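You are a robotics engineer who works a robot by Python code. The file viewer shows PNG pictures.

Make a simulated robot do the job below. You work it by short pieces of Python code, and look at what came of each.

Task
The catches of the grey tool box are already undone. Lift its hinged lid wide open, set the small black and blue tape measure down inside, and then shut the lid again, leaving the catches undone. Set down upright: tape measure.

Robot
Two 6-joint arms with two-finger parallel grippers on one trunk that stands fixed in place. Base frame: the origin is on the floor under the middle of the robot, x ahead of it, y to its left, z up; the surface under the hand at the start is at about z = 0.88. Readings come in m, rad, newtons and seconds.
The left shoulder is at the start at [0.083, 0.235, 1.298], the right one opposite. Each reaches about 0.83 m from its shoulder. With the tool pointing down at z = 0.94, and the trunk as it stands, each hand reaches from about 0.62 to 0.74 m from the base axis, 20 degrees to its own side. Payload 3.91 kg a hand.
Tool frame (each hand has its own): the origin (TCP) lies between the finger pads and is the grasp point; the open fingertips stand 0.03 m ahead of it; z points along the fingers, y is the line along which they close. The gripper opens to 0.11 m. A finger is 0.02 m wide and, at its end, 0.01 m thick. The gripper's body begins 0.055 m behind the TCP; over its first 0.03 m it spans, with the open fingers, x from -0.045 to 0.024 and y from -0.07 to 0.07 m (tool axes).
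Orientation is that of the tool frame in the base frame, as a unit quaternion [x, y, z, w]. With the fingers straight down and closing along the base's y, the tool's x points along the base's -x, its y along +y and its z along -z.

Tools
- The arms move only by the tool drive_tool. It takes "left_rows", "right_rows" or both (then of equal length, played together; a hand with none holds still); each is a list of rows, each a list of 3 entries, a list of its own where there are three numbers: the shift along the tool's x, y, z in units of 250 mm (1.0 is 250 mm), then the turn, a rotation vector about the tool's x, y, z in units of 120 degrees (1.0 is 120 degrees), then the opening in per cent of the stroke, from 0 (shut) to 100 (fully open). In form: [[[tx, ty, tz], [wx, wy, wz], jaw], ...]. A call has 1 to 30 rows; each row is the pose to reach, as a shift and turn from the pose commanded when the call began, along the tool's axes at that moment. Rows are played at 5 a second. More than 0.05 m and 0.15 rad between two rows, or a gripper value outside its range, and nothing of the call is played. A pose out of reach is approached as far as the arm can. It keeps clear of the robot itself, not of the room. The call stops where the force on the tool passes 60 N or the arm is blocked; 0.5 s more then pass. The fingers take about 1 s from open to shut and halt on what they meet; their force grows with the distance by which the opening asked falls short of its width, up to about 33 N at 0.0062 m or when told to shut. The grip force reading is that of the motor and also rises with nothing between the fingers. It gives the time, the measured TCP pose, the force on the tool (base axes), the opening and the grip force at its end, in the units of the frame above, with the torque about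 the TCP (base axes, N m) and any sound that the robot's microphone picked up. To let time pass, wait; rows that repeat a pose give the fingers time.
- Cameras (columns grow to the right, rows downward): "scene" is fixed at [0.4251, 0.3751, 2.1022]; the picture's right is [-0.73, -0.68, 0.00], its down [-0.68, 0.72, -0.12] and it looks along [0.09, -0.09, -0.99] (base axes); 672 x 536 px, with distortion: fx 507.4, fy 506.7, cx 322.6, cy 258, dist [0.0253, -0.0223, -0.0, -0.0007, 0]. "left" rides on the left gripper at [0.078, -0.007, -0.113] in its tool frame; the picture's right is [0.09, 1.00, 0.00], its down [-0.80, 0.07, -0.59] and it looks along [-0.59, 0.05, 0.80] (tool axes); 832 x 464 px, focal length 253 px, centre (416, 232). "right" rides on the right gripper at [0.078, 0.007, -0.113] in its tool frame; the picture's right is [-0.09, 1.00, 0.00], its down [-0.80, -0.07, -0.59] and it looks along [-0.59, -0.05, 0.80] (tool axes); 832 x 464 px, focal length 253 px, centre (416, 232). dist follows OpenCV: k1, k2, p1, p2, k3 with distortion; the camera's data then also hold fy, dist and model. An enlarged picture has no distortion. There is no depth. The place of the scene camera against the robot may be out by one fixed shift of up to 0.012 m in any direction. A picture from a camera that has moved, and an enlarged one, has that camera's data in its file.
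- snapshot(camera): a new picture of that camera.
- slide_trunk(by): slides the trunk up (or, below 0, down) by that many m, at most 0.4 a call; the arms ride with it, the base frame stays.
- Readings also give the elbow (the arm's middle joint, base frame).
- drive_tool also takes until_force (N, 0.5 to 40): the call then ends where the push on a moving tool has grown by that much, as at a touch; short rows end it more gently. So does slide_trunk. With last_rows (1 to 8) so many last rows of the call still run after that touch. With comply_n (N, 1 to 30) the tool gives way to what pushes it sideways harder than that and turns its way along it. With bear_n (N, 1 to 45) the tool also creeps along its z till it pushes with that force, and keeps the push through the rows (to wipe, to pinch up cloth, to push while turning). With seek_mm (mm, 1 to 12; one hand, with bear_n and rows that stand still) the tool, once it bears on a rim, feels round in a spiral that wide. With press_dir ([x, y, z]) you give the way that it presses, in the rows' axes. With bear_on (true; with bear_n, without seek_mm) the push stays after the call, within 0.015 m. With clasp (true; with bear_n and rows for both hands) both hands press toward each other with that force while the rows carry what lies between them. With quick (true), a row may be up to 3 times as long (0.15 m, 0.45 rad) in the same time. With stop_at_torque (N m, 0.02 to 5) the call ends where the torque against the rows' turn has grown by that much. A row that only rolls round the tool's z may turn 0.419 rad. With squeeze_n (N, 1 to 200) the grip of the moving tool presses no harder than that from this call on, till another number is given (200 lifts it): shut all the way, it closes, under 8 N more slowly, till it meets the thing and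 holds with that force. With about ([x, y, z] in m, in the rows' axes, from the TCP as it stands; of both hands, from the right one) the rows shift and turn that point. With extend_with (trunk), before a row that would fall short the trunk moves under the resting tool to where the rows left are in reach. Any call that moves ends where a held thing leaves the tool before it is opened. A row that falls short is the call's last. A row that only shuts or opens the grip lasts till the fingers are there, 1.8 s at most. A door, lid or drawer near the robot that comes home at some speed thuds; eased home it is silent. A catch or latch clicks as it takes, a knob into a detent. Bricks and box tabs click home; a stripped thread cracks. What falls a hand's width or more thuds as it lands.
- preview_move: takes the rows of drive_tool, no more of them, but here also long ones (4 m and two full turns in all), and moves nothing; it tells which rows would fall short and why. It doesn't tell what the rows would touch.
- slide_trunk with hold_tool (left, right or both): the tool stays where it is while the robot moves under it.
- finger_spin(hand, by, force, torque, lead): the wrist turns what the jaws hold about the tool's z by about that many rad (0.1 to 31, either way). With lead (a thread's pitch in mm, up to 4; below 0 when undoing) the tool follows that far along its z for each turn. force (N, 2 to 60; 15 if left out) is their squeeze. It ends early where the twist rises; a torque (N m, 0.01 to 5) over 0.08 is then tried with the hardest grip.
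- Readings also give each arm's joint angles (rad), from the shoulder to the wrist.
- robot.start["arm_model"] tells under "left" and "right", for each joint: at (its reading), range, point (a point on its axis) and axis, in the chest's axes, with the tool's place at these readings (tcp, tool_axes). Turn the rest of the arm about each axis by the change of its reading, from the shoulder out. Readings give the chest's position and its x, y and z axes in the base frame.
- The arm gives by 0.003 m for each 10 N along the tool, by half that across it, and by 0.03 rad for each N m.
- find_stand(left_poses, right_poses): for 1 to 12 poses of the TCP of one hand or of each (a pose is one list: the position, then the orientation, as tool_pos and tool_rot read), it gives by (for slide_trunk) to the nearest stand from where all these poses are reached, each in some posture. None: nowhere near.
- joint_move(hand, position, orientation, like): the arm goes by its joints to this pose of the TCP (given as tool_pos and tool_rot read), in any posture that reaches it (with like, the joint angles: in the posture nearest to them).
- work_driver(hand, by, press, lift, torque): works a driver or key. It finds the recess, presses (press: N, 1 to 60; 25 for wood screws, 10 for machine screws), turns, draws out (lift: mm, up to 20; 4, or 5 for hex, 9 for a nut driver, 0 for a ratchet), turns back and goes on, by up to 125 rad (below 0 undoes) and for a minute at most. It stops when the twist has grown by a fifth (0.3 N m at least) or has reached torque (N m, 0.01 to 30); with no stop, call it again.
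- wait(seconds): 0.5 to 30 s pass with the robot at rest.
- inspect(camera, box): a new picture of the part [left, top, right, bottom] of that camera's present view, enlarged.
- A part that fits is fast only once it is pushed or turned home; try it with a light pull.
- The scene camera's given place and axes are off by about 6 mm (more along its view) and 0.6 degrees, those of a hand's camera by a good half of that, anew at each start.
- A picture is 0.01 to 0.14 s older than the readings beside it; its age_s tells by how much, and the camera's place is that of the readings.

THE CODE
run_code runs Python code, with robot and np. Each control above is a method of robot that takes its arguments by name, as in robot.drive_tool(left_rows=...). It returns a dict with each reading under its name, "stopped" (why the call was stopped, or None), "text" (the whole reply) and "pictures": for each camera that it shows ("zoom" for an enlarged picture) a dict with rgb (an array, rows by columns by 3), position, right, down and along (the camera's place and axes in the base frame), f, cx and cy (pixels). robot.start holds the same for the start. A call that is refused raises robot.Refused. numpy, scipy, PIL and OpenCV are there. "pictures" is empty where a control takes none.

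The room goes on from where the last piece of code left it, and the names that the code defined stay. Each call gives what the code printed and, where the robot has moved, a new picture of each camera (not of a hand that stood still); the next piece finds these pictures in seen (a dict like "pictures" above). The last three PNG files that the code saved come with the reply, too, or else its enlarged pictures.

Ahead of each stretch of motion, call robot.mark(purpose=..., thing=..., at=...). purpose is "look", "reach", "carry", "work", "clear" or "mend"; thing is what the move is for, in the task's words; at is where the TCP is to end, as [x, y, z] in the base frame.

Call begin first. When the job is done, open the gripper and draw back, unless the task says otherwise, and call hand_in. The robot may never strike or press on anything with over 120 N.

Request:
begin()

```text
The code runs in /workdir/runs/start0.
time_s: 0.0
left_tool_pos: [0.3299, 0.354, 1.326]
left_tool_rot: [0.0, 1.0, -0.001, -0.001]
left_ft_force: [0.6, 0.3, -0.5]
left_wrist_torque: [-0.03, -0.04, -0.02]
left_finger_gap: 0.11
left_gripper_force: 0.1
left_joint angles: [0.213, 2.482, 0.0, 2.136, 2.478, -1.325, 0.398]
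left_elbow: [0.06, 0.4534, 1.5738]
right_tool_pos: [0.5911, 0.0888, 1.3957]
right_tool_rot: [0.0, 1.0, 0.0, 0.0]
right_ft_force: [0.1, -1.2, 0.0]
right_wrist_torque: [0.02, -0.04, 0.04]
right_finger_gap: 0.1099
right_gripper_force: 0.0
right_joint angles: [2.154, -0.133, 0.0, 0.03, 0.494, -2.007, 0.578]
right_elbow: [0.3548, -0.0526, 1.4826]
trunk travel left (down, up): [-0.793, 0.147]
chest position: [0.0045, 0.0043, 1.2975]
chest axes: [[1.0, 0.0002, -0.0035], [-0.0002, 1.0, -0.0023], [0.0035, 0.0023, 1.0]]
at 0 s; pictures: scene, right, left
```

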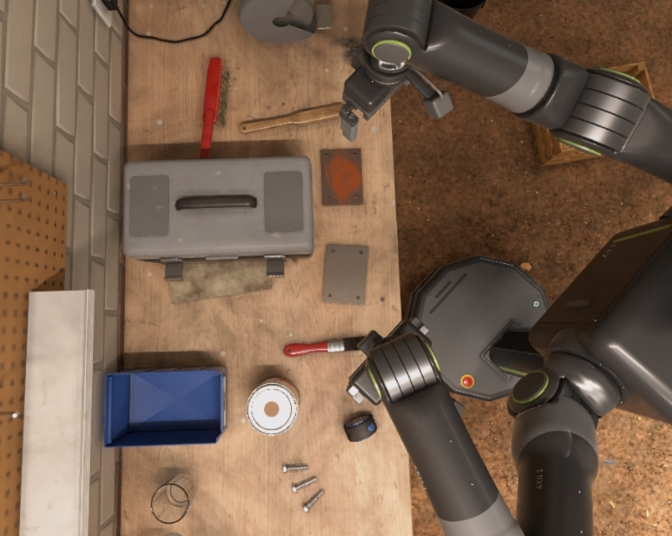

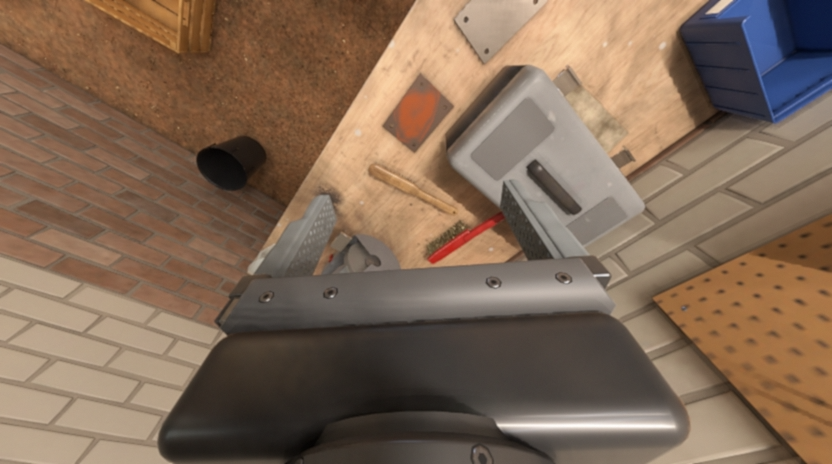

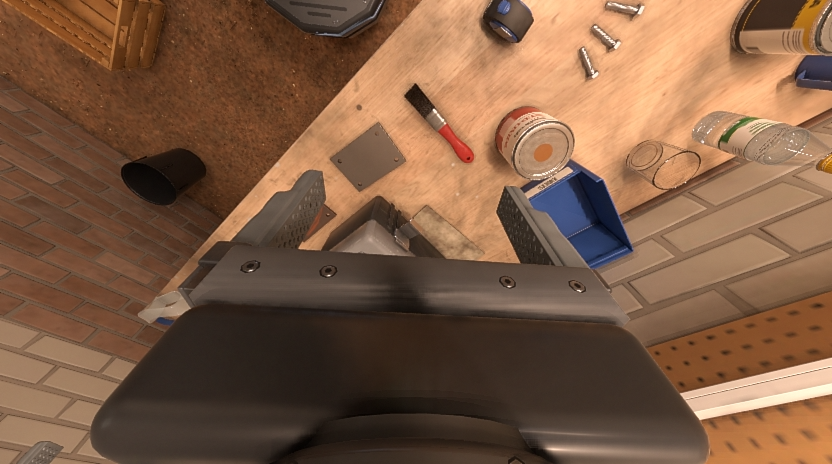

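```python
import numpy as np, json
from PIL import Image
print({k:(v if k not in('pictures','text') else None) for k,v in robot.start.items()})
for k,p in robot.start['pictures'].items():
    print(k,{a:b for a,b in p.items() if a!='rgb'})
a=robot.inspect(camera='scene',box=[110,130,340,320])
b=robot.inspect(camera='scene',box=[320,385,410,460])
c=robot.inspect(camera='right',box=[430,40,670,260])
```

```text
{'stopped': None, 'text': None, 'time_s': 0.0, 'left_tool_pos': [0.3299, 0.354, 1.326], 'left_tool_rot': [0.0, 1.0, -0.001, -0.001], 'left_ft_force': [0.6, 0.3, -0.5], 'left_wrist_torque': [-0.03, -0.04, -0.02], 'left_finger_gap': 0.11, 'left_gripper_force': 0.1, 'left_joint angles': [0.213, 2.482, 0.0, 2.136, 2.478, -1.325, 0.398], 'left_elbow': [0.06, 0.4534, 1.5738], 'right_tool_pos': [0.5911, 0.0888, 1.3957], 'right_tool_rot': [0.0, 1.0, 0.0, 0.0], 'right_ft_force': [0.1, -1.2, 0.0], 'right_wrist_torque': [0.02, -0.04, 0.04], 'right_finger_gap': 0.1099, 'right_gripper_force': 0.0, 'right_joint angles': [2.154, -0.133, 0.0, 0.03, 0.494, -2.007, 0.578], 'right_elbow': [0.3548, -0.0526, 1.4826], 'trunk travel left (down, up)': [-0.793, 0.147], 'chest position': [0.0045, 0.0043, 1.2975], 'chest axes': [[1.0, 0.0002, -0.0035], [-0.0002, 1.0, -0.0023], [0.0035, 0.0023, 1.0]], 'pictures': None, 'arm_model': {'left': {'at': [0.2138, 2.48133, 0.0, 2.13698, 2.47854, -1.32418, 0.39706], 'range': [[-1.15192, 2.96706], [-0.40143, 2.56563], [0.0, 0.0], [0.03491, 2.51327], [-2.86234, 2.86234], [-2.00713, 2.00713], [-3.00197, 3.00197]], 'point': [[0.0754, 0.162, 0.0008], [0.0791, 0.2319, 0.0014], [0.0651, 0.2965, 0.083], [0.0521, 0.4461, 0.2776], [0.1434, 0.4212, 0.2706], [0.32, 0.3473, 0.2232], [0.3203, 0.3475, 0.1682]], 'axis': [[0.0009, -0.9683, -0.2496], [0.9765, -0.053, 0.2089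], [0.0, 0.0, 0.0], [0.1696, 0.7867, -0.5936], [-0.8954, 0.3746, 0.2406], [-0.387, -0.9221, -0.0049], [-0.0053, -0.0031, 1.0]], 'slides': [False, False, False, False, False, False, False], 'tcp': [0.321, 0.3479, 0.0332], 'tool_axes': [[-1.0, 0.0003, -0.0053], [0.0003, 1.0, 0.0031], [0.0053, 0.0031, -1.0]]}, 'right': {'at': [2.15391, -0.13247, 0.0, 0.02897, 0.49323, -2.00713, 0.57701], 'range': [[-1.15192, 2.96706], [-0.40143, 2.56563], [0.0, 0.0], [0.03491, 2.51327], [-2.86234, 2.86234], [-2.00713, 2.00713], [-3.00197, 3.00197]], 'point': [[0.0754, -0.168, 0.0001], [0.0898, -0.2314, 0.026], [0.1709, -0.1803, 0.0687], [0.3492, -0.0569, 0.1844], [0.431, -0.0149, 0.2084], [0.5802, 0.0822, 0.2931], [0.5806, 0.0825, 0.2381]], 'axis': [[-0.0009, -0.9695, 0.2452], [0.5535, -0.2047, -0.8073], [0.0, 0.0, 0.0], [0.31, -0.8491, 0.4278], [0.7567, 0.4927, 0.4297], [0.5456, -0.838, 0.0002], [0.0067, 0.0041, -1.0]], 'slides': [False, False, False, False, False, False, False], 'tcp': [0.5815, 0.083, 0.1031], 'tool_axes': [[-1.0, -0.0001, -0.0067], [-0.0002, 1.0, 0.0041], [0.0067, 0.0041, -1.0]]}}}
scene {'position': array([0.4251, 0.3751, 2.1022]), 'right': array([-0.7294, -0.6841,  0.    ]), 'down': array([-0.6788,  0.7237, -0.1245]), 'along': array([ 0.0852, -0.0908, -0.9922]), 'f': 507.4, 'cx': 322.6, 'cy': 258.0, 'fy': 506.7, 'dist': array([ 0.0253, -0.0223, -0.    , -0.0007,  0.    ]), 'model': 'radial', 'age_s': 0.106}
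right {'position': array([0.5128, 0.0969, 1.5093]), 'right': array([ 0.0875,  0.9961, -0.0013]), 'down': array([ 0.8017, -0.0696,  0.5935]), 'along': array([ 0.5912, -0.0529, -0.8048]), 'f': 253.1, 'cx': 416.0, 'cy': 232.0, 'age_s': 0.094}
left {'position': array([0.2514, 0.3468, 1.4404]), 'right': array([-0.0893,  0.996 , -0.0013]), 'down': array([0.8018, 0.0726, 0.5932]), 'along': array([ 0.5909,  0.052 , -0.8051]), 'f': 253.1, 'cx': 416.0, 'cy': 232.0, 'age_s': 0.093}
at 0 s; pictures: 002_zoom.png, 003_zoom.png, 004_zoom.png
```

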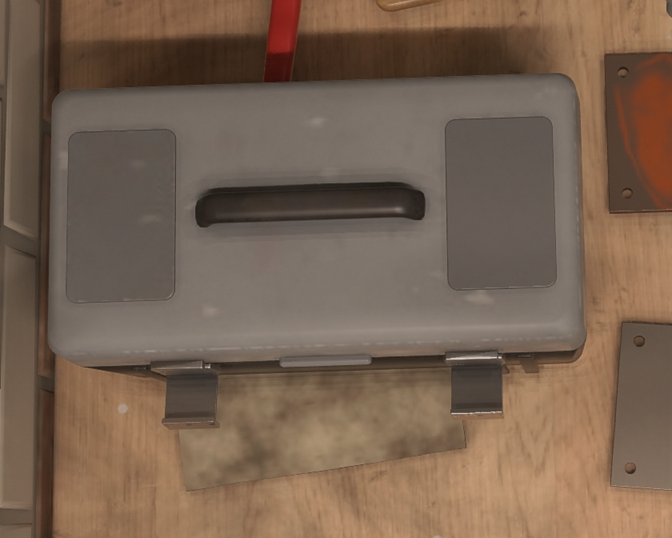

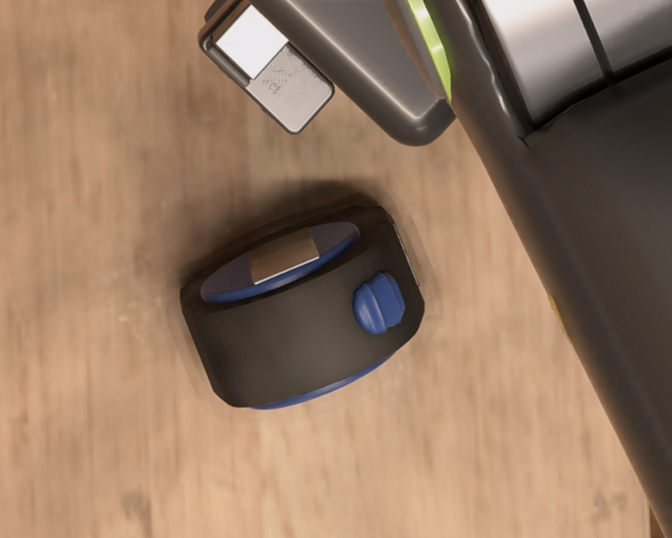

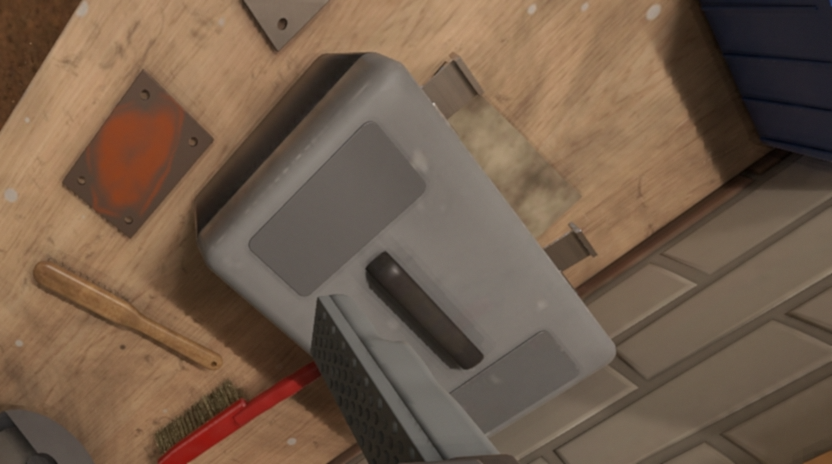

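```python
import cv2
from scipy.spatial.transform import Rotation as Rot
def ray(p,u,v):
    if 'dist' in p and p.get('dist') is not None and np.any(np.asarray(p['dist'])!=0):
        K=np.array([[p['f'],0,p['cx']],[0,p.get('fy',p['f']),p['cy']],[0,0,1.]])
        x,y=cv2.undistortPoints(np.array([[[u,v]]],float),K,np.asarray(p['dist'],float))[0,0]
    else:
        x=(u-p['cx'])/p['f']; y=(v-p['cy'])/p.get('fy',p['f'])
    d=np.asarray(p['along'])+x*np.asarray(p['right'])+y*np.asarray(p['down'])
    return np.asarray(p['position'],float), d/np.linalg.norm(d)
def onz(p,u,v,z):
    o,d=ray(p,u,v); return o+d*(z-o[2])/d[2]
def tri(*obs):
    A=np.zeros((3,3));b=np.zeros(3);rs=[]
    for p,u,v in obs:
        o,d=ray(p,u,v); M=np.eye(3)-np.outer(d,d); A+=M;b+=M@o;rs.append((o,M))
    X=np.linalg.solve(A,b)
    return X,[float(np.linalg.norm(M@(X-o))) for o,M in rs]
def proj(p,X):
    d=np.asarray(X,float)-np.asarray(p['position'])
    z=d@np.asarray(p['along']); x=d@np.asarray(p['right'])/z; y=d@np.asarray(p['down'])/z
    if 'dist' in p and p.get('dist') is not None:
        k=p['dist']; r2=x*x+y*y; s=1+k[0]*r2+k[1]*r2*r2
        x,y=x*s+2*k[2]*x*y+k[3]*(r2+2*x*x), y*s+k[2]*(r2+2*y*y)+2*k[3]*x*y
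    return np.array([p['cx']+p['f']*x,p['cy']+p.get('fy',p['f'])*y])
np.set_printoptions(precision=4,suppress=True)
S1=a['pictures']['zoom'];S2=b['pictures']['zoom'];R1=c['pictures']['zoom']
for p in (S1,S2,R1): print({k:v for k,v in p.items() if k!='rgb'})
L1=robot.inspect(camera='left',box=[300,160,520,290])['pictures']['zoom']
L2=robot.inspect(camera='left',box=[450,0,570,70])['pictures']['zoom']
S3=robot.inspect(camera='scene',box=[150,230,300,300])['pictures']['zoom']
```

```text
{'position': array([0.4251, 0.3751, 2.1022]), 'right': array([-0.7294, -0.6841,  0.    ]), 'down': array([-0.6788,  0.7237, -0.1245]), 'along': array([ 0.0852, -0.0908, -0.9922]), 'f': 1435.8, 'cx': 610.6, 'cy': 362.0, 'age_s': 0.106}
{'position': array([0.4251, 0.3751, 2.1022]), 'right': array([-0.7294, -0.6841,  0.    ]), 'down': array([-0.6788,  0.7237, -0.1245]), 'along': array([ 0.0852, -0.0908, -0.9922]), 'f': 3655.9, 'cx': 30.8, 'cy': -914.9, 'age_s': 0.106}
{'position': array([0.5128, 0.0969, 1.5093]), 'right': array([ 0.0875,  0.9961, -0.0013]), 'down': array([ 0.8017, -0.0696,  0.5935]), 'along': array([ 0.5912, -0.0529, -0.8048]), 'f': 533.9, 'cx': 133.4, 'cy': 404.9, 'age_s': 0.094}
at 0 s; pictures: 005_zoom.png, 006_zoom.png, 007_zoom.png
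```

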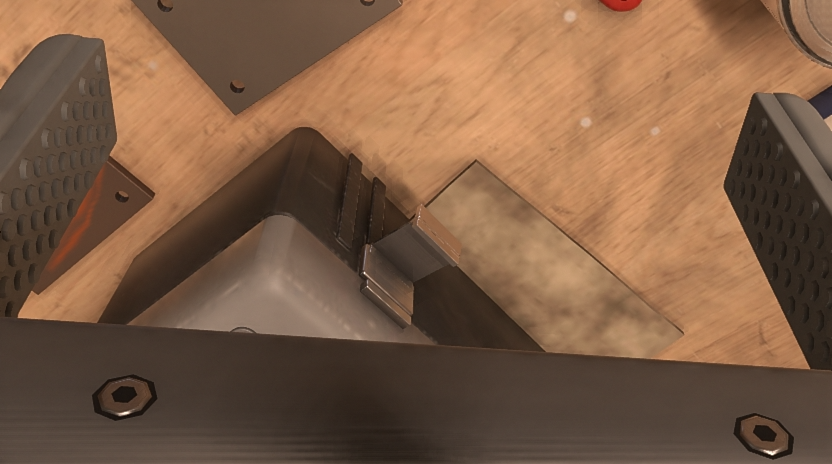

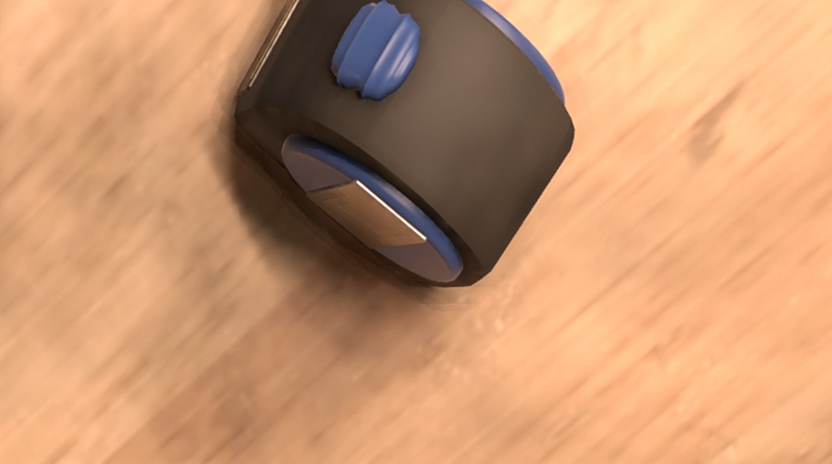

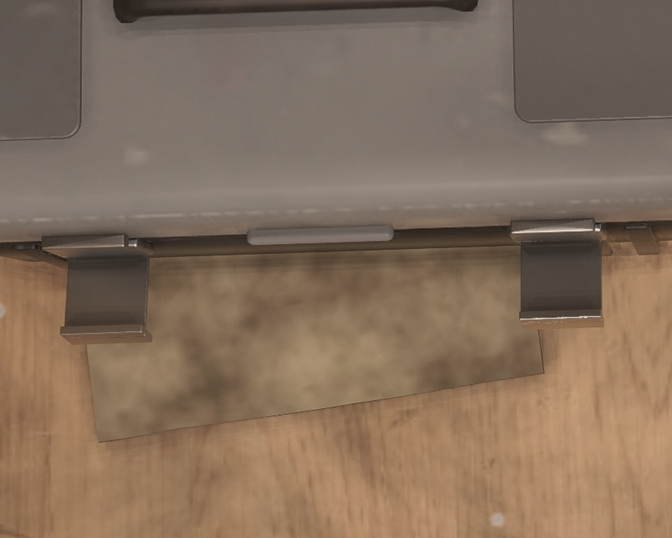

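```python
print('rust hole a',tri((S1,627,193),(R1,194,142)))
print('rust hole b',tri((S1,623,72),(R1,129,219)))
print('steel hole',tri((S1,639,341),(R1,283,23),(L1,237,86)))
print('steel hole',tri((S1,639,341),(R1,283,23)))
print('steel hole',tri((S1,639,341),(L1,237,86)))
print('steel hole',tri((R1,283,23),(L1,237,86)))
print('patch fr',tri((S1,556,287),(R1,372,118)))
print('patch fl',tri((S1,448,291),(R1,429,187)))
print('patch bl',tri((S1,445,119),(R1,303,299)))
print('patch br',tri((S1,552,116),(R1,245,243)))
print('patch2 fr',tri((S1,175,299),(R1,547,327)))
print('patch2 fl',tri((S1,66,304),(R1,582,372)))
print('catch near tip', tri((S1,502,414),(R1,455,54),(L1,421,206)))
print('catch near tip2', tri((S1,451,415),(R1,483,91),(L1,461,261)))
print('catch far tip', tri((S1,215,425),(R1,577,226)))
print('catch far tip2', tri((S1,163,426),(R1,596,254)))
print('tape clip', tri((S2,253,283),(L2,426,239)), tri((S2,318,256),(L2,358,181)))
print('tape button', tri((S2,378,303),(L2,376,50)))
```

```text
rust hole a (array([0.6218, 0.1493, 0.9047]), [0.00464109923599786, 0.004641099235997858])
rust hole b (array([0.6924, 0.0763, 0.9171]), [0.0027293704643922513, 0.0027293704643921762])
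steel hole (array([0.5291, 0.2357, 0.8859]), [0.005209756964114201, 0.005193685025021638, 0.0007101765555201712])
steel hole (array([0.529 , 0.2351, 0.89  ]), [0.005144090006507765, 0.005144090006507763])
steel hole (array([0.5237, 0.2367, 0.8958]), [0.0016206167119808116, 0.0016206167119808272])
steel hole (array([0.5331, 0.2366, 0.8803]), [0.0019254549608846852, 0.0019254549608848195])
patch fr (array([0.5865, 0.2668, 1.0648]), [0.005136551333671577, 0.005136551333671687])
patch fl (array([0.642 , 0.3225, 1.0613]), [0.0042931191821492885, 0.004293119182148866])
patch bl (array([0.7306, 0.2307, 1.0669]), [0.002643134303678225, 0.002643134303678315])
patch br (array([0.6729, 0.1759, 1.0721]), [0.0024943565520004016, 0.002494356552000629])
patch2 fr (array([0.7828, 0.4641, 1.0601]), [0.0026028565879713333, 0.002602856587971087])
patch2 fl (array([0.841 , 0.522 , 1.0554]), [0.0030731958365197735, 0.00307319583651986])
catch near tip (array([0.5605, 0.3627, 0.9693]), [0.004410944599490296, 0.005297246579393116, 0.0016578263507823843])
catch near tip2 (array([0.5889, 0.3897, 0.9823]), [0.005182451831381376, 0.004794628279732078, 0.0018760563266293326])
catch far tip (array([0.7185, 0.5206, 0.976 ]), [0.003933336332658917, 0.003933336332658833])
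catch far tip2 (array([0.7474, 0.5482, 0.9799]), [0.0046533773166758325, 0.00465337731667596])
tape clip (array([0.2255, 0.4902, 0.9566]), [0.002012657136960864, 0.002012657136960777]) (array([0.2172, 0.4705, 0.9613]), [0.0018915994568148165, 0.0018915994568147383])
tape button (array([0.195 , 0.4683, 0.9604]), [0.002254001598496172, 0.0022540015984963686])
at 0 s; pictures: none, as the robot has not moved
```

```python
def tiles(cam,W,H,nx,ny,region=None):
    out=[]
    x0,y0,x1,y1=region or (0,0,W,H)
    for i in range(nx):
        for j in range(ny):
            bx=[int(x0+(x1-x0)*i/nx),int(y0+(y1-y0)*j/ny),int(x0+(x1-x0)*(i+1)/nx),int(y0+(y1-y0)*(j+1)/ny)]
            out.append(robot.inspect(camera=cam,box=bx)['pictures']['zoom'])
    return out
TS=tiles('scene',672,536,2,3,(100,0,440,536))
TR=tiles('right',832,464,2,2,(300,0,780,280))
TL=tiles('left',832,464,2,2,(290,0,760,270))
U=np.array([1,1,0])/2**.5; N=np.array([-1,1,0])/2**.5
def ortho(ts,z,u0=0.40,u1=1.0,n0=-0.55,n1=0.45,res=0.001):
    uu,nn=np.meshgrid(np.arange(u1,u0,-res),np.arange(n0,n1,res))
    X=uu[...,None]*U+nn[...,None]*N+np.array([0,0,z])
    out=np.zeros(uu.shape+(3,),np.uint8)
    for p in ts:
        d=X-p['position']; zz=d@p['along']
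        x=p['cx']+p['f']*(d@p['right'])/zz; y=p['cy']+p['f']*(d@p['down'])/zz
        h,w=p['rgb'].shape[:2]
        m=(x>=0)&(x<=w-1)&(y>=0)&(y<=h-1)&(zz>0)
        im=cv2.remap(np.ascontiguousarray(p['rgb']),x.astype(np.float32),y.astype(np.float32),cv2.INTER_LINEAR)
        out[m]=im[m]
    return out
OS,OR_,OL=[ortho(t,0.88) for t in (TS,TR,TL)]
Image.fromarray(np.hstack([OS,OR_,OL])).save('ortho.png')
```

```text
at 0 s; pictures: ortho.png
```

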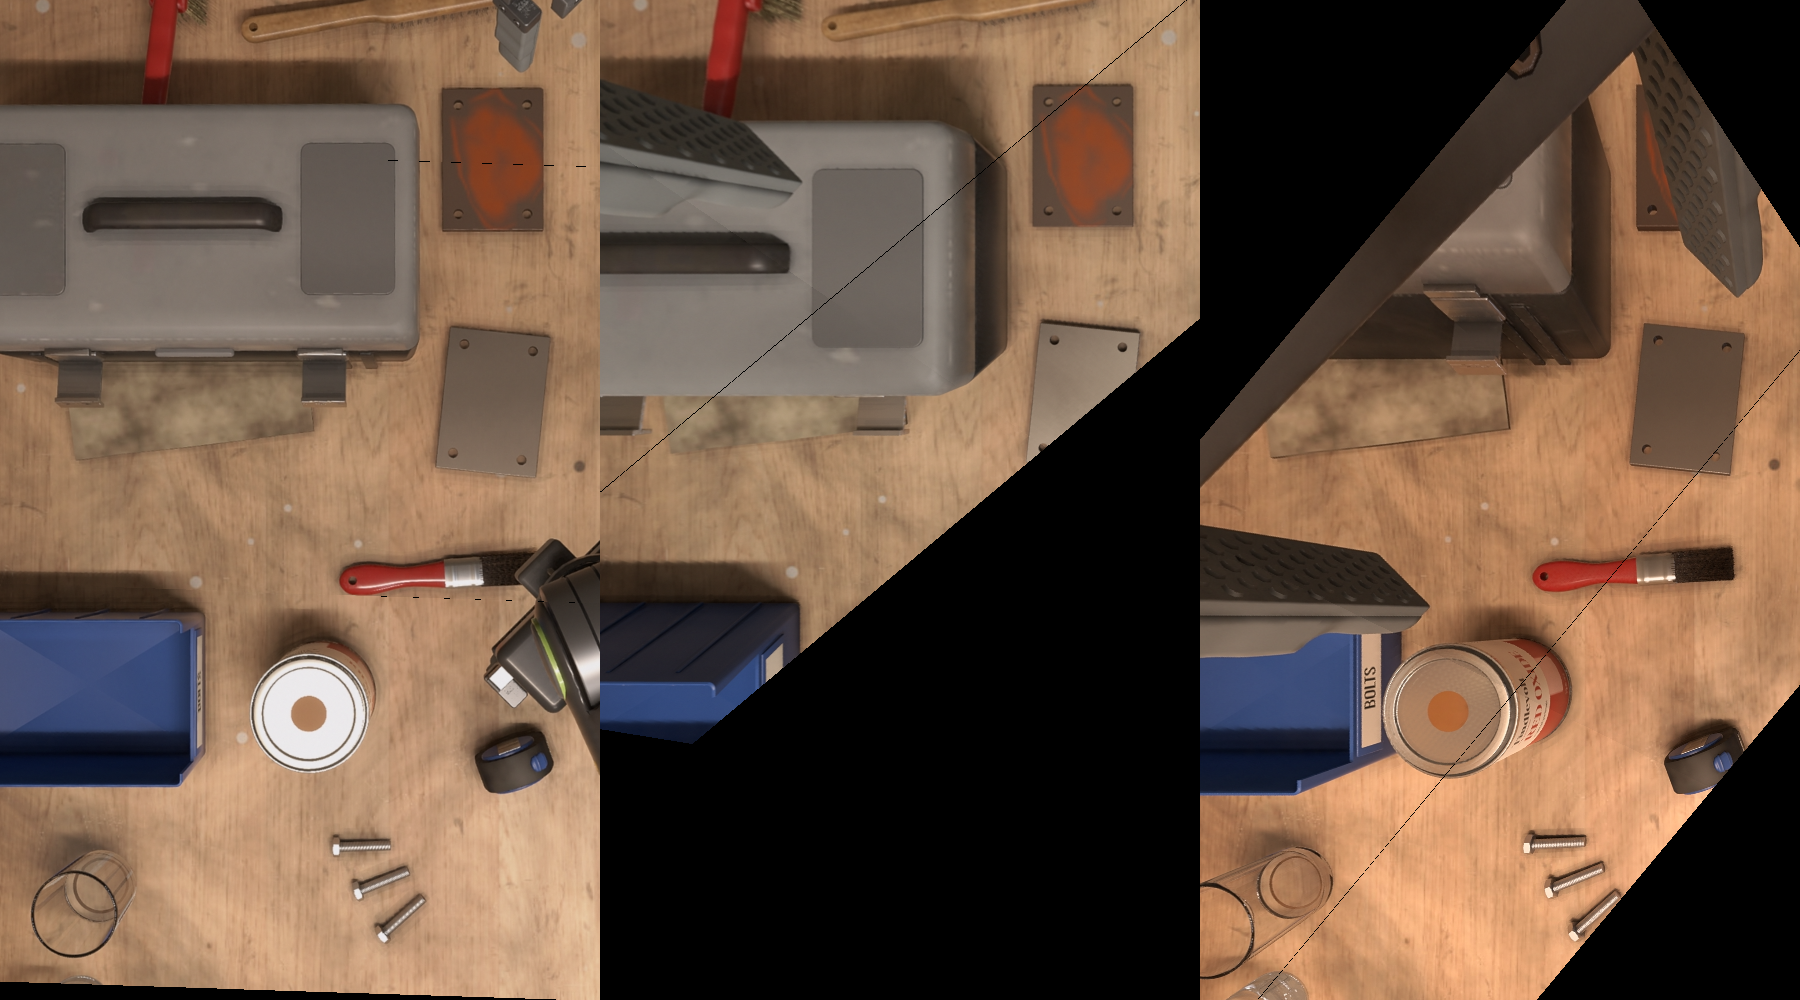

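```python
from scipy.optimize import least_squares
from scipy.ndimage import gaussian_filter
def hp(im):
    g=im.astype(np.float32).mean(2); g=np.log(g+5)
    return (gaussian_filter(g,1.0)-gaussian_filter(g,8)).astype(np.float32)
rng=dict(u0=0.30,u1=1.0,n0=-0.75,n1=0.5)
O={k:ortho(t,0.88,**rng) for k,t in (('S',TS),('R',TR),('L',TL))}
def fill(im):
    m=(im.sum(2)==0).astype(np.uint8); thin=m&(1-cv2.morphologyEx(m,cv2.MORPH_OPEN,np.ones((3,3),np.uint8)))
    return cv2.inpaint(im,thin,2,cv2.INPAINT_TELEA)
O={k:fill(v) for k,v in O.items()}
def wood(im):
    f=im.astype(float); return (f[...,0]>f[...,2]*1.2)&(f[...,0]>110)&(f[...,1]>0.6*f[...,0])
def match(A,B,h=24,s=18):
    a,b=hp(A),hp(B); wa,wb=wood(A),wood(B); res=[]
    for y in range(h+s,A.shape[0]-h-s,24):
        for x in range(h+s,A.shape[1]-h-s,24):
            if wa[y-h-6:y+h+6,x-h-6:x+h+6].mean()<0.97 or wb[y-h-6:y+h+6,x-h-6:x+h+6].mean()<0.95: continue
            r=cv2.matchTemplate(b[y-h-s:y+h+s,x-h-s:x+h+s],a[y-h:y+h,x-h:x+h],cv2.TM_CCOEFF_NORMED)
            j,i=np.unravel_index(r.argmax(),r.shape)
            if r.max()>0.65 and 0<i<2*s and 0<j<2*s:
                dx=(r[j,i-1]-r[j,i+1])/(2*(r[j,i-1]-2*r[j,i]+r[j,i+1])); dy=(r[j-1,i]-r[j+1,i])/(2*(r[j-1,i]-2*r[j,i]+r[j+1,i]))
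                res.append((x,y,x+i-s+dx,y+j-s+dy,r.max()))
    return np.array(res)
M={('S','R'):match(O['S'],O['R']),('S','L'):match(O['S'],O['L']),('R','L'):match(O['R'],O['L'])}
print({k:len(v) for k,v in M.items()})
def px2w(x,y): return (1.0-x*0.001)[:,None]*U+(-0.75+y*0.001)[:,None]*N+np.array([0,0,0.88])
C0={'S':TS[0]['position'],'R':TR[0]['position'],'L':TL[0]['position']}
def corr(x):
    return {k:(x[6*i:6*i+3],Rot.from_rotvec(x[6*i+3:6*i+6])) for i,k in enumerate('SRL')}
def resid(x):
    c=corr(x); zt=x[18]; out=[]
    for (k1,k2),m in M.items():
        if len(m)==0: continue
        P=[]
        for k,(xx,yy) in ((k1,(m[:,0],m[:,1])),(k2,(m[:,2],m[:,3]))):
            d=c[k][1].apply(px2w(xx,yy)-C0[k]); o=C0[k]+c[k][0]
            P.append(o+d*((zt-o[2])/d[:,2])[:,None])
        out.append(((P[0]-P[1])[:,:2]/0.001).ravel())
    pri=np.r_[x[0:3]/0.008,x[3:6]/0.007,x[6:9]/0.0025,x[9:12]/0.005,x[12:15]/0.0025,x[15:18]/0.005,(zt-0.88)/0.005]
    return np.r_[np.concatenate(out),pri]
sol=least_squares(resid,np.r_[np.zeros(18),0.88],loss='soft_l1',x_scale=0.005)
print(sol.x[:18].reshape(3,6),sol.x[18],np.median(np.abs(sol.fun[:-19])))
CC=corr(sol.x)
def fix(p,k):
    q=dict(p); q['position']=p['position']+CC[k][0]
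    for a_ in('right','down','along'): q[a_]=CC[k][1].apply(p[a_])
    return q
def un(X): X=np.asarray(X); return np.array([X@U,X@N,X[2]])
def W(u,n,z): return u*U+n*N+np.array([0,0,z])
s1,s2,s3,r1,l1,l2=fix(S1,'S'),fix(S2,'S'),fix(S3,'S'),fix(R1,'R'),fix(L1,'L'),fix(L2,'L')
def T(name,*o):
    X,e=tri(*o); print(name,X,un(X),np.round(e,4)); return X
T('rust hole a',(s1,627,193),(r1,194,142))
T('steel hole',(s1,639,341),(r1,283,23),(l1,237,86))
T('patch fr',(s1,556,287),(r1,372,118))
T('patch fl',(s1,448,291),(r1,429,187))
T('patch bl',(s1,445,119),(r1,303,299))
T('patch br',(s1,552,116),(r1,245,243))
T('patch2 fr',(s1,175,299),(r1,547,327))
T('patch2 fl',(s1,66,304),(r1,582,372))
T('catch near tip', (s1,502,414),(r1,455,54),(l1,421,206))
T('catch near tip2', (s1,451,415),(r1,483,91),(l1,461,261))
T('tape clip', (s2,253,283),(l2,426,239));T('tape clip',(s2,318,256),(l2,358,181))
T('tape button', (s2,378,303),(l2,376,50))
```

```text
{('S', 'R'): 127, ('S', 'L'): 156, ('R', 'L'): 42}
[[ 0.0052  0.0015 -0.0093  0.001  -0.0012  0.0012]
 [-0.0048 -0.0005  0.0026  0.0037 -0.001   0.0011]
 [ 0.0026  0.0004 -0.0014  0.0015 -0.0001  0.001 ]] 0.8799009059135086 0.14361534780812923
rust hole a [0.6249 0.1522 0.8918] [ 0.5495 -0.3343  0.8918] [0.0003 0.0003]
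steel hole [0.5299 0.2385 0.8883] [ 0.5433 -0.206   0.8883] [0.0004 0.0002 0.0002]
patch fr [0.5876 0.2705 1.0616] [ 0.6067 -0.2242  1.0616] [0.0007 0.0007]
patch fl [0.6431 0.3264 1.0593] [ 0.6855 -0.224   1.0593] [0.0004 0.0004]
patch bl [0.7346 0.2348 1.0584] [ 0.6855 -0.3534  1.0584] [0.0001 0.0001]
patch br [0.6774 0.1792 1.0593] [ 0.6057 -0.3523  1.0593] [0.0006 0.0006]
patch2 fr [0.7825 0.467  1.0621] [ 0.8836 -0.2231  1.0621] [0.0003 0.0003]
patch2 fl [0.8398 0.5242 1.0589] [ 0.9645 -0.2232  1.0589] [0.0004 0.0004]
catch near tip [0.5608 0.3649 0.9719] [ 0.6546 -0.1385  0.9719] [0.0018 0.0016 0.0016]
catch near tip2 [0.589  0.3918 0.9847] [ 0.6935 -0.1395  0.9847] [0.0007 0.0004 0.0008]
tape clip [0.2289 0.4945 0.9404] [0.5115 0.1878 0.9404] [0.0001 0.0001]
tape clip [0.2202 0.4749 0.9426] [0.4915 0.1801 0.9426] [0.0002 0.0002]
tape button [0.1975 0.4725 0.942 ] [0.4738 0.1945 0.942 ] [0. 0.]
at 0 s; pictures: none, as the robot has not moved
```

```python
from PIL import ImageDraw
def rect(ps,origin,ax,ay,w,h,res=0.0005,gain=1.0,grid=0.02,lab=None):
    xs,ys=np.meshgrid(np.arange(0,w,res),np.arange(0,h,res))
    X=origin+xs[...,None]*ax+ys[...,None]*ay
    out=np.zeros(xs.shape+(3,),np.uint8)
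    for p in ps:
        d=X-p['position']; zz=d@p['along']
        x=p['cx']+p['f']*(d@p['right'])/zz; y=p['cy']+p['f']*(d@p['down'])/zz
        hh,ww=p['rgb'].shape[:2]
        m=(x>=0)&(x<=ww-1)&(y>=0)&(y<=hh-1)&(zz>0)
        im=cv2.remap(np.ascontiguousarray(p['rgb']),x.astype(np.float32),y.astype(np.float32),cv2.INTER_CUBIC)
        out[m]=im[m]
    out=(255*(out/255.)**(1/gain)).astype(np.uint8)
    I=Image.fromarray(out); D=ImageDraw.Draw(I)
    o=un(origin); ia=np.argmax(np.abs(un(ax))); ib=np.argmax(np.abs(un(ay)))
    for t in np.arange(0,w,grid):
        D.line([(t/res,0),(t/res,8)],fill='yellow'); D.text((t/res+2,8),'%.0f'%(1000*un(origin+t*ax)[ia]),fill='yellow')
    for t in np.arange(0,h,grid):
        D.line([(0,t/res),(8,t/res)],fill='yellow'); D.text((10,t/res-4),'%.0f'%(1000*un(origin+t*ay)[ib]),fill='yellow')
    return np.array(I)
Z=np.array([0,0,1.])
r2=fix(robot.inspect(camera='right',box=[435,55,565,185])['pictures']['zoom'],'R')
r3=fix(robot.inspect(camera='right',box=[505,145,605,225])['pictures']['zoom'],'R')
l3=fix(robot.inspect(camera='left',box=[315,185,435,265])['pictures']['zoom'],'L')
s4=fix(robot.inspect(camera='scene',box=[165,175,270,230])['pictures']['zoom'],'S')
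A_=rect([r2],W(0.585,-0.42,1.10),N,-Z,0.28,0.24,gain=1.8)
B_=rect([l3],W(0.585,-0.42,1.10),N,-Z,0.28,0.24,gain=1.8)
C_=rect([l3],W(0.56,-0.19,1.10),U,-Z,0.28,0.24,gain=1.8)
Image.fromarray(np.hstack([A_,B_,C_])).save('faces.png')
Image.fromarray(np.hstack([(255*(r3['rgb']/255.)**.6).astype(np.uint8),(255*(l3['rgb']/255.)**.6).astype(np.uint8)])).save('z.png')
Image.fromarray(np.vstack([rect([s1],W(1.02,-0.42,1.0595),-U,N,0.48,0.3,gain=1.3),rect([r1],W(1.02,-0.42,1.0595),-U,N,0.48,0.3,gain=1.3)])).save('top.png')
```

```text
at 0 s; pictures: faces.png, z.png, top.png
```

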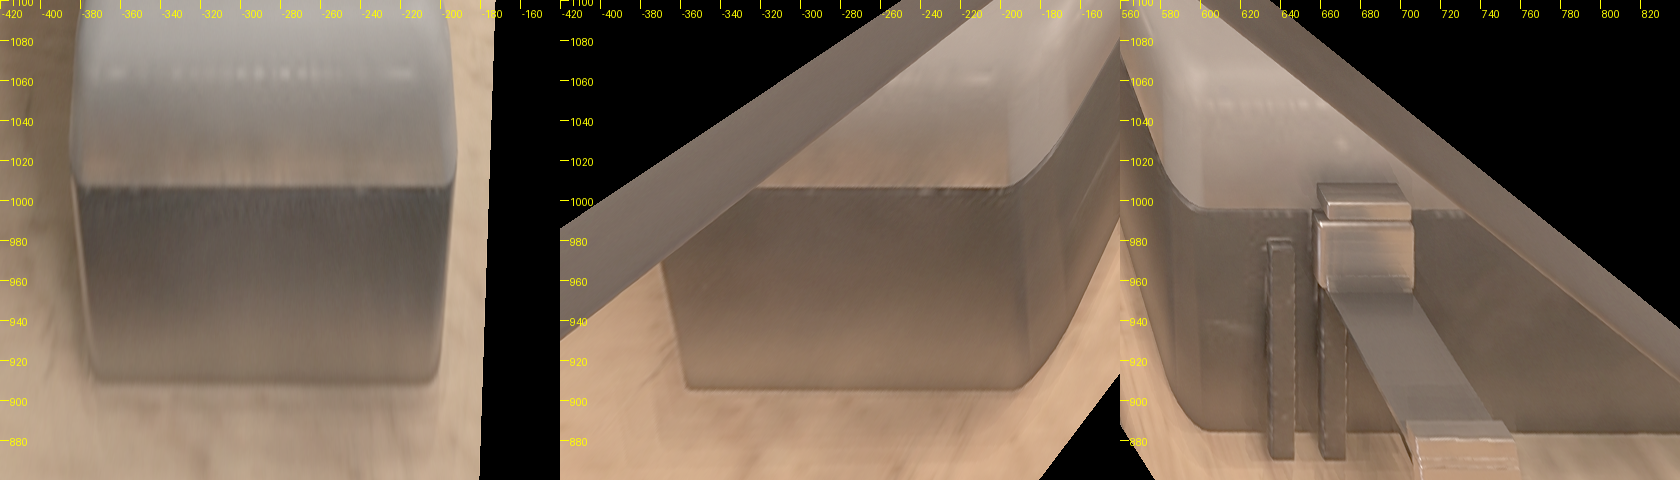

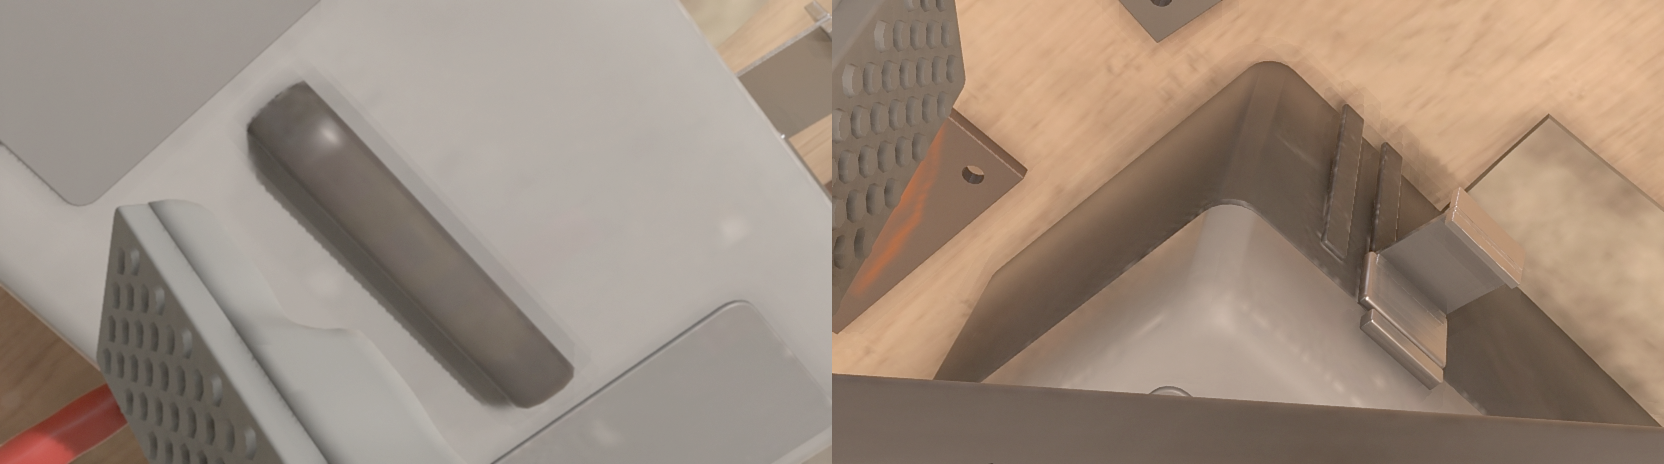

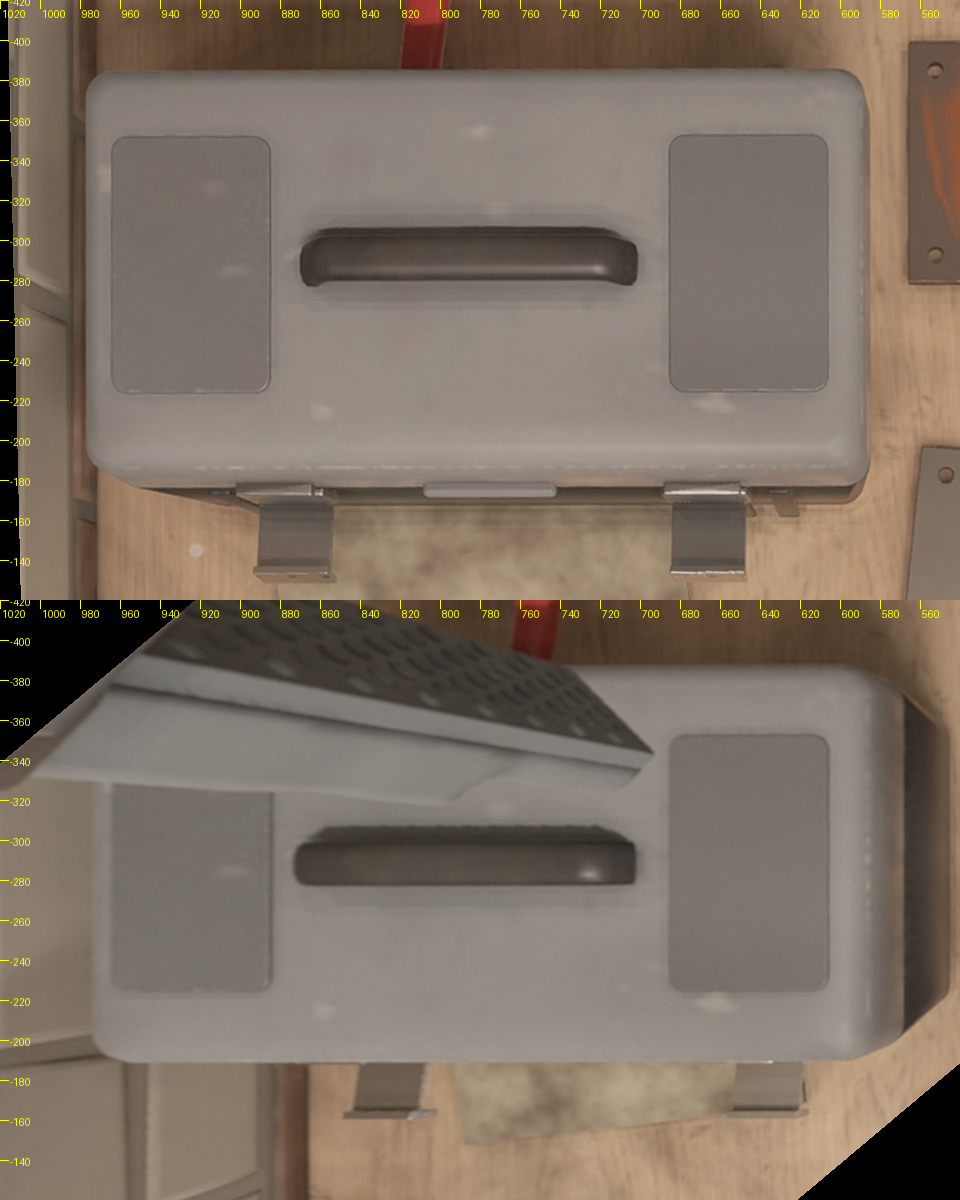

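```python
AM=robot.start['arm_model']
CH0=np.array(robot.start['chest position']); CA=np.array(robot.start['chest axes'])
def fk(h,q,ch=None):
    m=AM[h]; ch=CH0 if ch is None else ch
    Rm=np.eye(3); t=np.zeros(3); pts=[]
    for i in range(7):
        p=np.array(m['point'][i]); ax=np.array(m['axis'][i])
        pts.append(Rm@p+t)
        if np.linalg.norm(ax)<.5: continue
        Ri=Rot.from_rotvec(ax/np.linalg.norm(ax)*(q[i]-m['at'][i])).as_matrix()
        t=Rm@(p-Ri@p)+t; Rm=Rm@Ri
    tcp=Rm@np.array(m['tcp'])+t; Rt=Rm@np.array(m['tool_axes']).T
    B=CA.T
    return ch+B@tcp, Rot.from_matrix(B@Rt), np.array([ch+B@p for p in pts])
for h in('left','right'):
    p,r,pts=fk(h,robot.start[h+'_joint angles']); print(h,p,r.as_quat(),pts[1],pts[3],pts[5])
idx=[0,1,3,4,5,6]
def ik(h,p,r,q0,ch=None):
    rg=np.array(AM[h]['range'])[idx]
    def f(x):
        q=np.zeros(7);q[idx]=x; pp,rr,_=fk(h,q,ch)
        return np.r_[pp-p,0.2*(rr*r.inv()).as_rotvec()]
    s=least_squares(f,np.clip(np.array(q0)[idx],rg[:,0]+1e-4,rg[:,1]-1e-4),bounds=(rg[:,0],rg[:,1]),max_nfev=60)
    q=np.zeros(7);q[idx]=s.x; return q,np.linalg.norm(s.fun)
def allik(h,p,r,ch=None,n=25):
    rg=np.array(AM[h]['range']); out=[]; rs=np.random.RandomState(0)
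    for _ in range(n):
        q,e=ik(h,p,r,rs.uniform(rg[:,0],rg[:,1]),ch)
        if e<1e-3 and not any(np.abs(q-o).max()<0.05 for o in out): out.append(q)
    return out
def ori(z,y):
    z=np.array(z,float);z/=np.linalg.norm(z); y=np.array(y,float); y-=z*(y@z); y/=np.linalg.norm(y)
    return Rot.from_matrix(np.c_[np.cross(y,z),y,z])
HN,HZ=-0.389,0.997
def lidR(th): return Rot.from_rotvec(-U*np.radians(th)*np.sign(np.cross(U,N)[2])*-1)
print(lidR(90).apply(N))
def lidP(th,u,dn,dz): return W(u,HN,HZ)+lidR(th).apply(dn*N+dz*Z)
for sg in (1,-1):
  for th in (15,60,110):
    p=lidP(th,0.595,0.155,0.031); r=lidR(th)*ori(U,sg*Z)
    print(sg,th,p,'x',un(r.as_matrix()[:,0]))
    for q in allik('right',p,r,n=12): print('   ',q.round(2),'elbow',fk('right',q)[2][3])
```

```text
left [0.3257 0.3527 1.3289] [-0.0008  1.      0.001   0.0006] [0.0835 0.2362 1.2981] [0.0576 0.4509 1.574 ] [0.3254 0.3523 1.5189]
right [0.5862 0.0882 1.3985] [-0.0003  1.      0.0012  0.0019] [ 0.0944 -0.227   1.3237] [ 0.3543 -0.0519  1.4808] [0.5854 0.0877 1.5885]
[-0.  0.  1.]
1 15 [0.5956 0.2459 1.0671] x [0.     0.9659 0.2588]
1 60 [0.66   0.1815 1.1467] x [0.    0.5   0.866]
1 110 [0.7539 0.0876 1.132 ] x [ 0.     -0.342   0.9397]
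    [ 0.86 -0.18  0.    0.98 -2.05  0.52 -0.72] elbow [ 0.3476 -0.1368  1.0823]
    [ 0.86 -0.18  0.    0.98  1.09 -0.52  2.42] elbow [ 0.3476 -0.1367  1.0823]
-1 15 [0.5956 0.2459 1.0671] x [-0.     -0.9659 -0.2588]
-1 60 [0.66   0.1815 1.1467] x [-0.    -0.5   -0.866]
-1 110 [0.7539 0.0876 1.132 ] x [-0.      0.342  -0.9397]
    [ 0.86 -0.18  0.    0.98  1.09 -0.52 -0.72] elbow [ 0.3475 -0.1366  1.0822]
    [ 0.86 -0.18  0.    0.98 -2.05  0.52  2.42] elbow [ 0.3476 -0.1367  1.0823]
at 0 s; pictures: none, as the robot has not moved
```

```python
def rgrip(th,yaw,dn,sg=1,u=0.595,dz=0.031):
    y=np.radians(yaw)
    return lidP(th,u,dn,dz), lidR(th)*ori(U*np.cos(y)+N*np.sin(y),sg*Z)
for dzt in (0,-0.1,-0.2):
  ch=CH0+[0,0,dzt]
  for yaw in (0,20,35):
    for dn in (0.13,0.16):
        q=[1,-0.3,0,1,1,-0.5,0]; s=''
        for th in (15,40,70,110):
            p,r=rgrip(th,yaw,dn); q,e=ik('right',p,r,q,ch)
            s+=' | %.3f q2 %.2f q4 %.2f ez %.2f'%(e,q[1],q[3],fk('right',q,ch)[2][3][2])
        print(dzt,yaw,dn,s)
```

```text
0 0 0.13  | 0.065 q2 -0.40 q4 0.87 ez 1.06 | 0.045 q2 -0.40 q4 1.07 ez 1.06 | 0.001 q2 -0.40 q4 1.19 ez 1.06 | 0.000 q2 -0.20 q4 0.95 ez 1.08
0 0 0.16  | 0.086 q2 -0.40 q4 0.81 ez 1.06 | 0.062 q2 -0.40 q4 1.08 ez 1.06 | 0.009 q2 -0.40 q4 1.23 ez 1.06 | 0.000 q2 -0.18 q4 0.99 ez 1.08
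0 20 0.13  | 0.017 q2 -0.40 q4 0.85 ez 1.06 | 0.003 q2 -0.40 q4 0.97 ez 1.05 | 0.000 q2 -0.33 q4 0.93 ez 1.06 | 0.000 q2 -0.24 q4 0.73 ez 1.08
0 20 0.16  | 0.038 q2 -0.40 q4 0.78 ez 1.07 | 0.021 q2 -0.40 q4 0.96 ez 1.06 | 0.000 q2 -0.36 q4 1.03 ez 1.06 | 0.000 q2 -0.22 q4 0.81 ez 1.08
0 35 0.13  | 0.000 q2 -0.35 q4 0.65 ez 1.08 | 0.000 q2 -0.32 q4 0.61 ez 1.09 | 0.000 q2 -0.28 q4 0.49 ez 1.10 | 0.011 q2 -0.25 q4 0.46 ez 1.10
0 35 0.16  | 0.003 q2 -0.40 q4 0.72 ez 1.08 | 0.000 q2 -0.37 q4 0.76 ez 1.08 | 0.000 q2 -0.31 q4 0.69 ez 1.09 | 0.007 q2 -0.24 q4 0.52 ez 1.10
-0.1 0 0.13  | 0.075 q2 -0.40 q4 1.14 ez 0.98 | 0.047 q2 -0.40 q4 1.26 ez 0.98 | 0.000 q2 -0.40 q4 1.33 ez 0.99 | 0.000 q2 -0.19 q4 1.14 ez 1.00
-0.1 0 0.16  | 0.095 q2 -0.40 q4 1.11 ez 0.98 | 0.062 q2 -0.40 q4 1.27 ez 1.00 | 0.004 q2 -0.40 q4 1.36 ez 1.00 | 0.000 q2 -0.16 q4 1.14 ez 1.01
-0.1 20 0.13  | 0.028 q2 -0.40 q4 1.09 ez 0.98 | 0.011 q2 -0.40 q4 1.17 ez 0.97 | 0.000 q2 -0.35 q4 1.16 ez 0.98 | 0.000 q2 -0.25 q4 1.03 ez 0.98
-0.1 20 0.16  | 0.049 q2 -0.40 q4 1.04 ez 0.98 | 0.027 q2 -0.40 q4 1.17 ez 0.98 | 0.000 q2 -0.37 q4 1.22 ez 0.98 | 0.000 q2 -0.22 q4 1.05 ez 0.99
-0.1 35 0.13  | 0.000 q2 -0.38 q4 0.99 ez 0.98 | 0.000 q2 -0.35 q4 0.96 ez 0.99 | 0.000 q2 -0.31 q4 0.90 ez 0.99 | 0.000 q2 -0.27 q4 0.81 ez 1.00
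-0.1 35 0.16  | 0.014 q2 -0.40 q4 0.97 ez 0.99 | 0.000 q2 -0.40 q4 1.04 ez 0.99 | 0.000 q2 -0.33 q4 0.99 ez 0.99 | 0.000 q2 -0.26 q4 0.85 ez 1.00
-0.2 0 0.13  | 0.068 q2 -0.40 q4 1.30 ez 0.92 | 0.035 q2 -0.40 q4 1.36 ez 0.93 | 0.000 q2 -0.35 q4 1.37 ez 0.94 | 0.003 q2 -0.14 q4 1.19 ez 0.95
-0.2 0 0.16  | 0.087 q2 -0.40 q4 1.27 ez 0.93 | 0.047 q2 -0.40 q4 1.36 ez 0.95 | 0.000 q2 -0.35 q4 1.38 ez 0.95 | 0.007 q2 -0.10 q4 1.14 ez 0.97
-0.2 20 0.13  | 0.025 q2 -0.40 q4 1.25 ez 0.91 | 0.005 q2 -0.40 q4 1.30 ez 0.91 | 0.000 q2 -0.32 q4 1.27 ez 0.91 | 0.000 q2 -0.23 q4 1.16 ez 0.92
-0.2 20 0.16  | 0.044 q2 -0.40 q4 1.21 ez 0.92 | 0.018 q2 -0.40 q4 1.30 ez 0.92 | 0.000 q2 -0.33 q4 1.29 ez 0.93 | 0.000 q2 -0.19 q4 1.16 ez 0.93
-0.2 35 0.13  | 0.000 q2 -0.37 q4 1.14 ez 0.91 | 0.000 q2 -0.34 q4 1.12 ez 0.92 | 0.000 q2 -0.30 q4 1.07 ez 0.92 | 0.000 q2 -0.27 q4 1.02 ez 0.92
-0.2 35 0.16  | 0.012 q2 -0.40 q4 1.14 ez 0.92 | 0.000 q2 -0.38 q4 1.17 ez 0.92 | 0.000 q2 -0.31 q4 1.12 ez 0.93 | 0.000 q2 -0.24 q4 1.02 ez 0.93
at 0 s; pictures: none, as the robot has not moved
```

```python
st=robot.start
def pose(r,h): return np.array(r[h+'_tool_pos']),Rot.from_quat(r[h+'_tool_rot'])
pL,rL=pose(st,'left'); pR,rR=pose(st,'right')
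lf=fix(robot.inspect(camera='left',box=[190,150,370,290])['pictures']['zoom'],'L')
rf=fix(robot.inspect(camera='left',box=[470,160,650,300])['pictures']['zoom'],'L')
tx,ty,tz=rL.as_matrix().T
def rect2(p,origin,ax,ay,w,h,o2,res=0.0002):
    im=rect([p],origin,ax,ay,w,h,res=res,gain=1.5,grid=10)
    I=Image.fromarray(im);D=ImageDraw.Draw(I)
    for t in np.arange(0,w,0.01): D.line([(t/res,0),(t/res,h/res)],fill=(255,255,0),width=1); D.text((t/res+2,20),'%.0f'%(1000*(o2[0]+t)),fill='red')
    for t in np.arange(0,h,0.01): D.line([(0,t/res),(w/res,t/res)],fill=(255,255,0),width=1); D.text((20,t/res+2),'%.0f'%(1000*(o2[1]+t)),fill='red')
    return np.array(I)
Image.fromarray(np.hstack([rect2(p,pL+s*0.055*ty-0.04*tx-0.05*tz,tx,tz,0.08,0.1,(-0.04,-0.05)) for p,s in((lf,-1),(rf,1))])).save('fing.png')
Image.fromarray(np.hstack([rect([s2],W(0.56,0.14,0.92),-U,N,0.12,0.12,res=0.0002,gain=1.5,grid=0.01),rect([l2],W(0.56,0.14,0.92),-U,N,0.12,0.12,res=0.0002,gain=1.5,grid=0.01)])).save('tape.png')
s0=fix(st['pictures']['scene'],'S'); l0=fix(st['pictures']['left'],'L'); r0=fix(st['pictures']['right'],'R')
T('can top',(s0,272,409),(l0,543,153))
T('bin corner',(s0,108,374),(r0,772,120))
T('bin corner2',(s0,108,446),(l0,634,249))
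print('bench edge',un(onz(s0,398,250,0.88)),un(onz(s0,412,520,0.88)),un(onz(s0,392,110,0.88)))
```

```text
can top [0.3845 0.5817 1.0016] [0.6833 0.1394 1.0016] [0.0001 0.0001]
bin corner [0.6842 0.7671 0.9964] [1.0262 0.0586 0.9964] [0.0021 0.0021]
bin corner2 [0.5775 0.8657 1.0047] [1.0204 0.2038 1.0047] [0.0024 0.0024]
bench edge [ 0.3853 -0.2041  0.88  ] [0.3848 0.4109 0.88  ] [ 0.3832 -0.5573  0.88  ]
at 0 s; pictures: fing.png, tape.png
```

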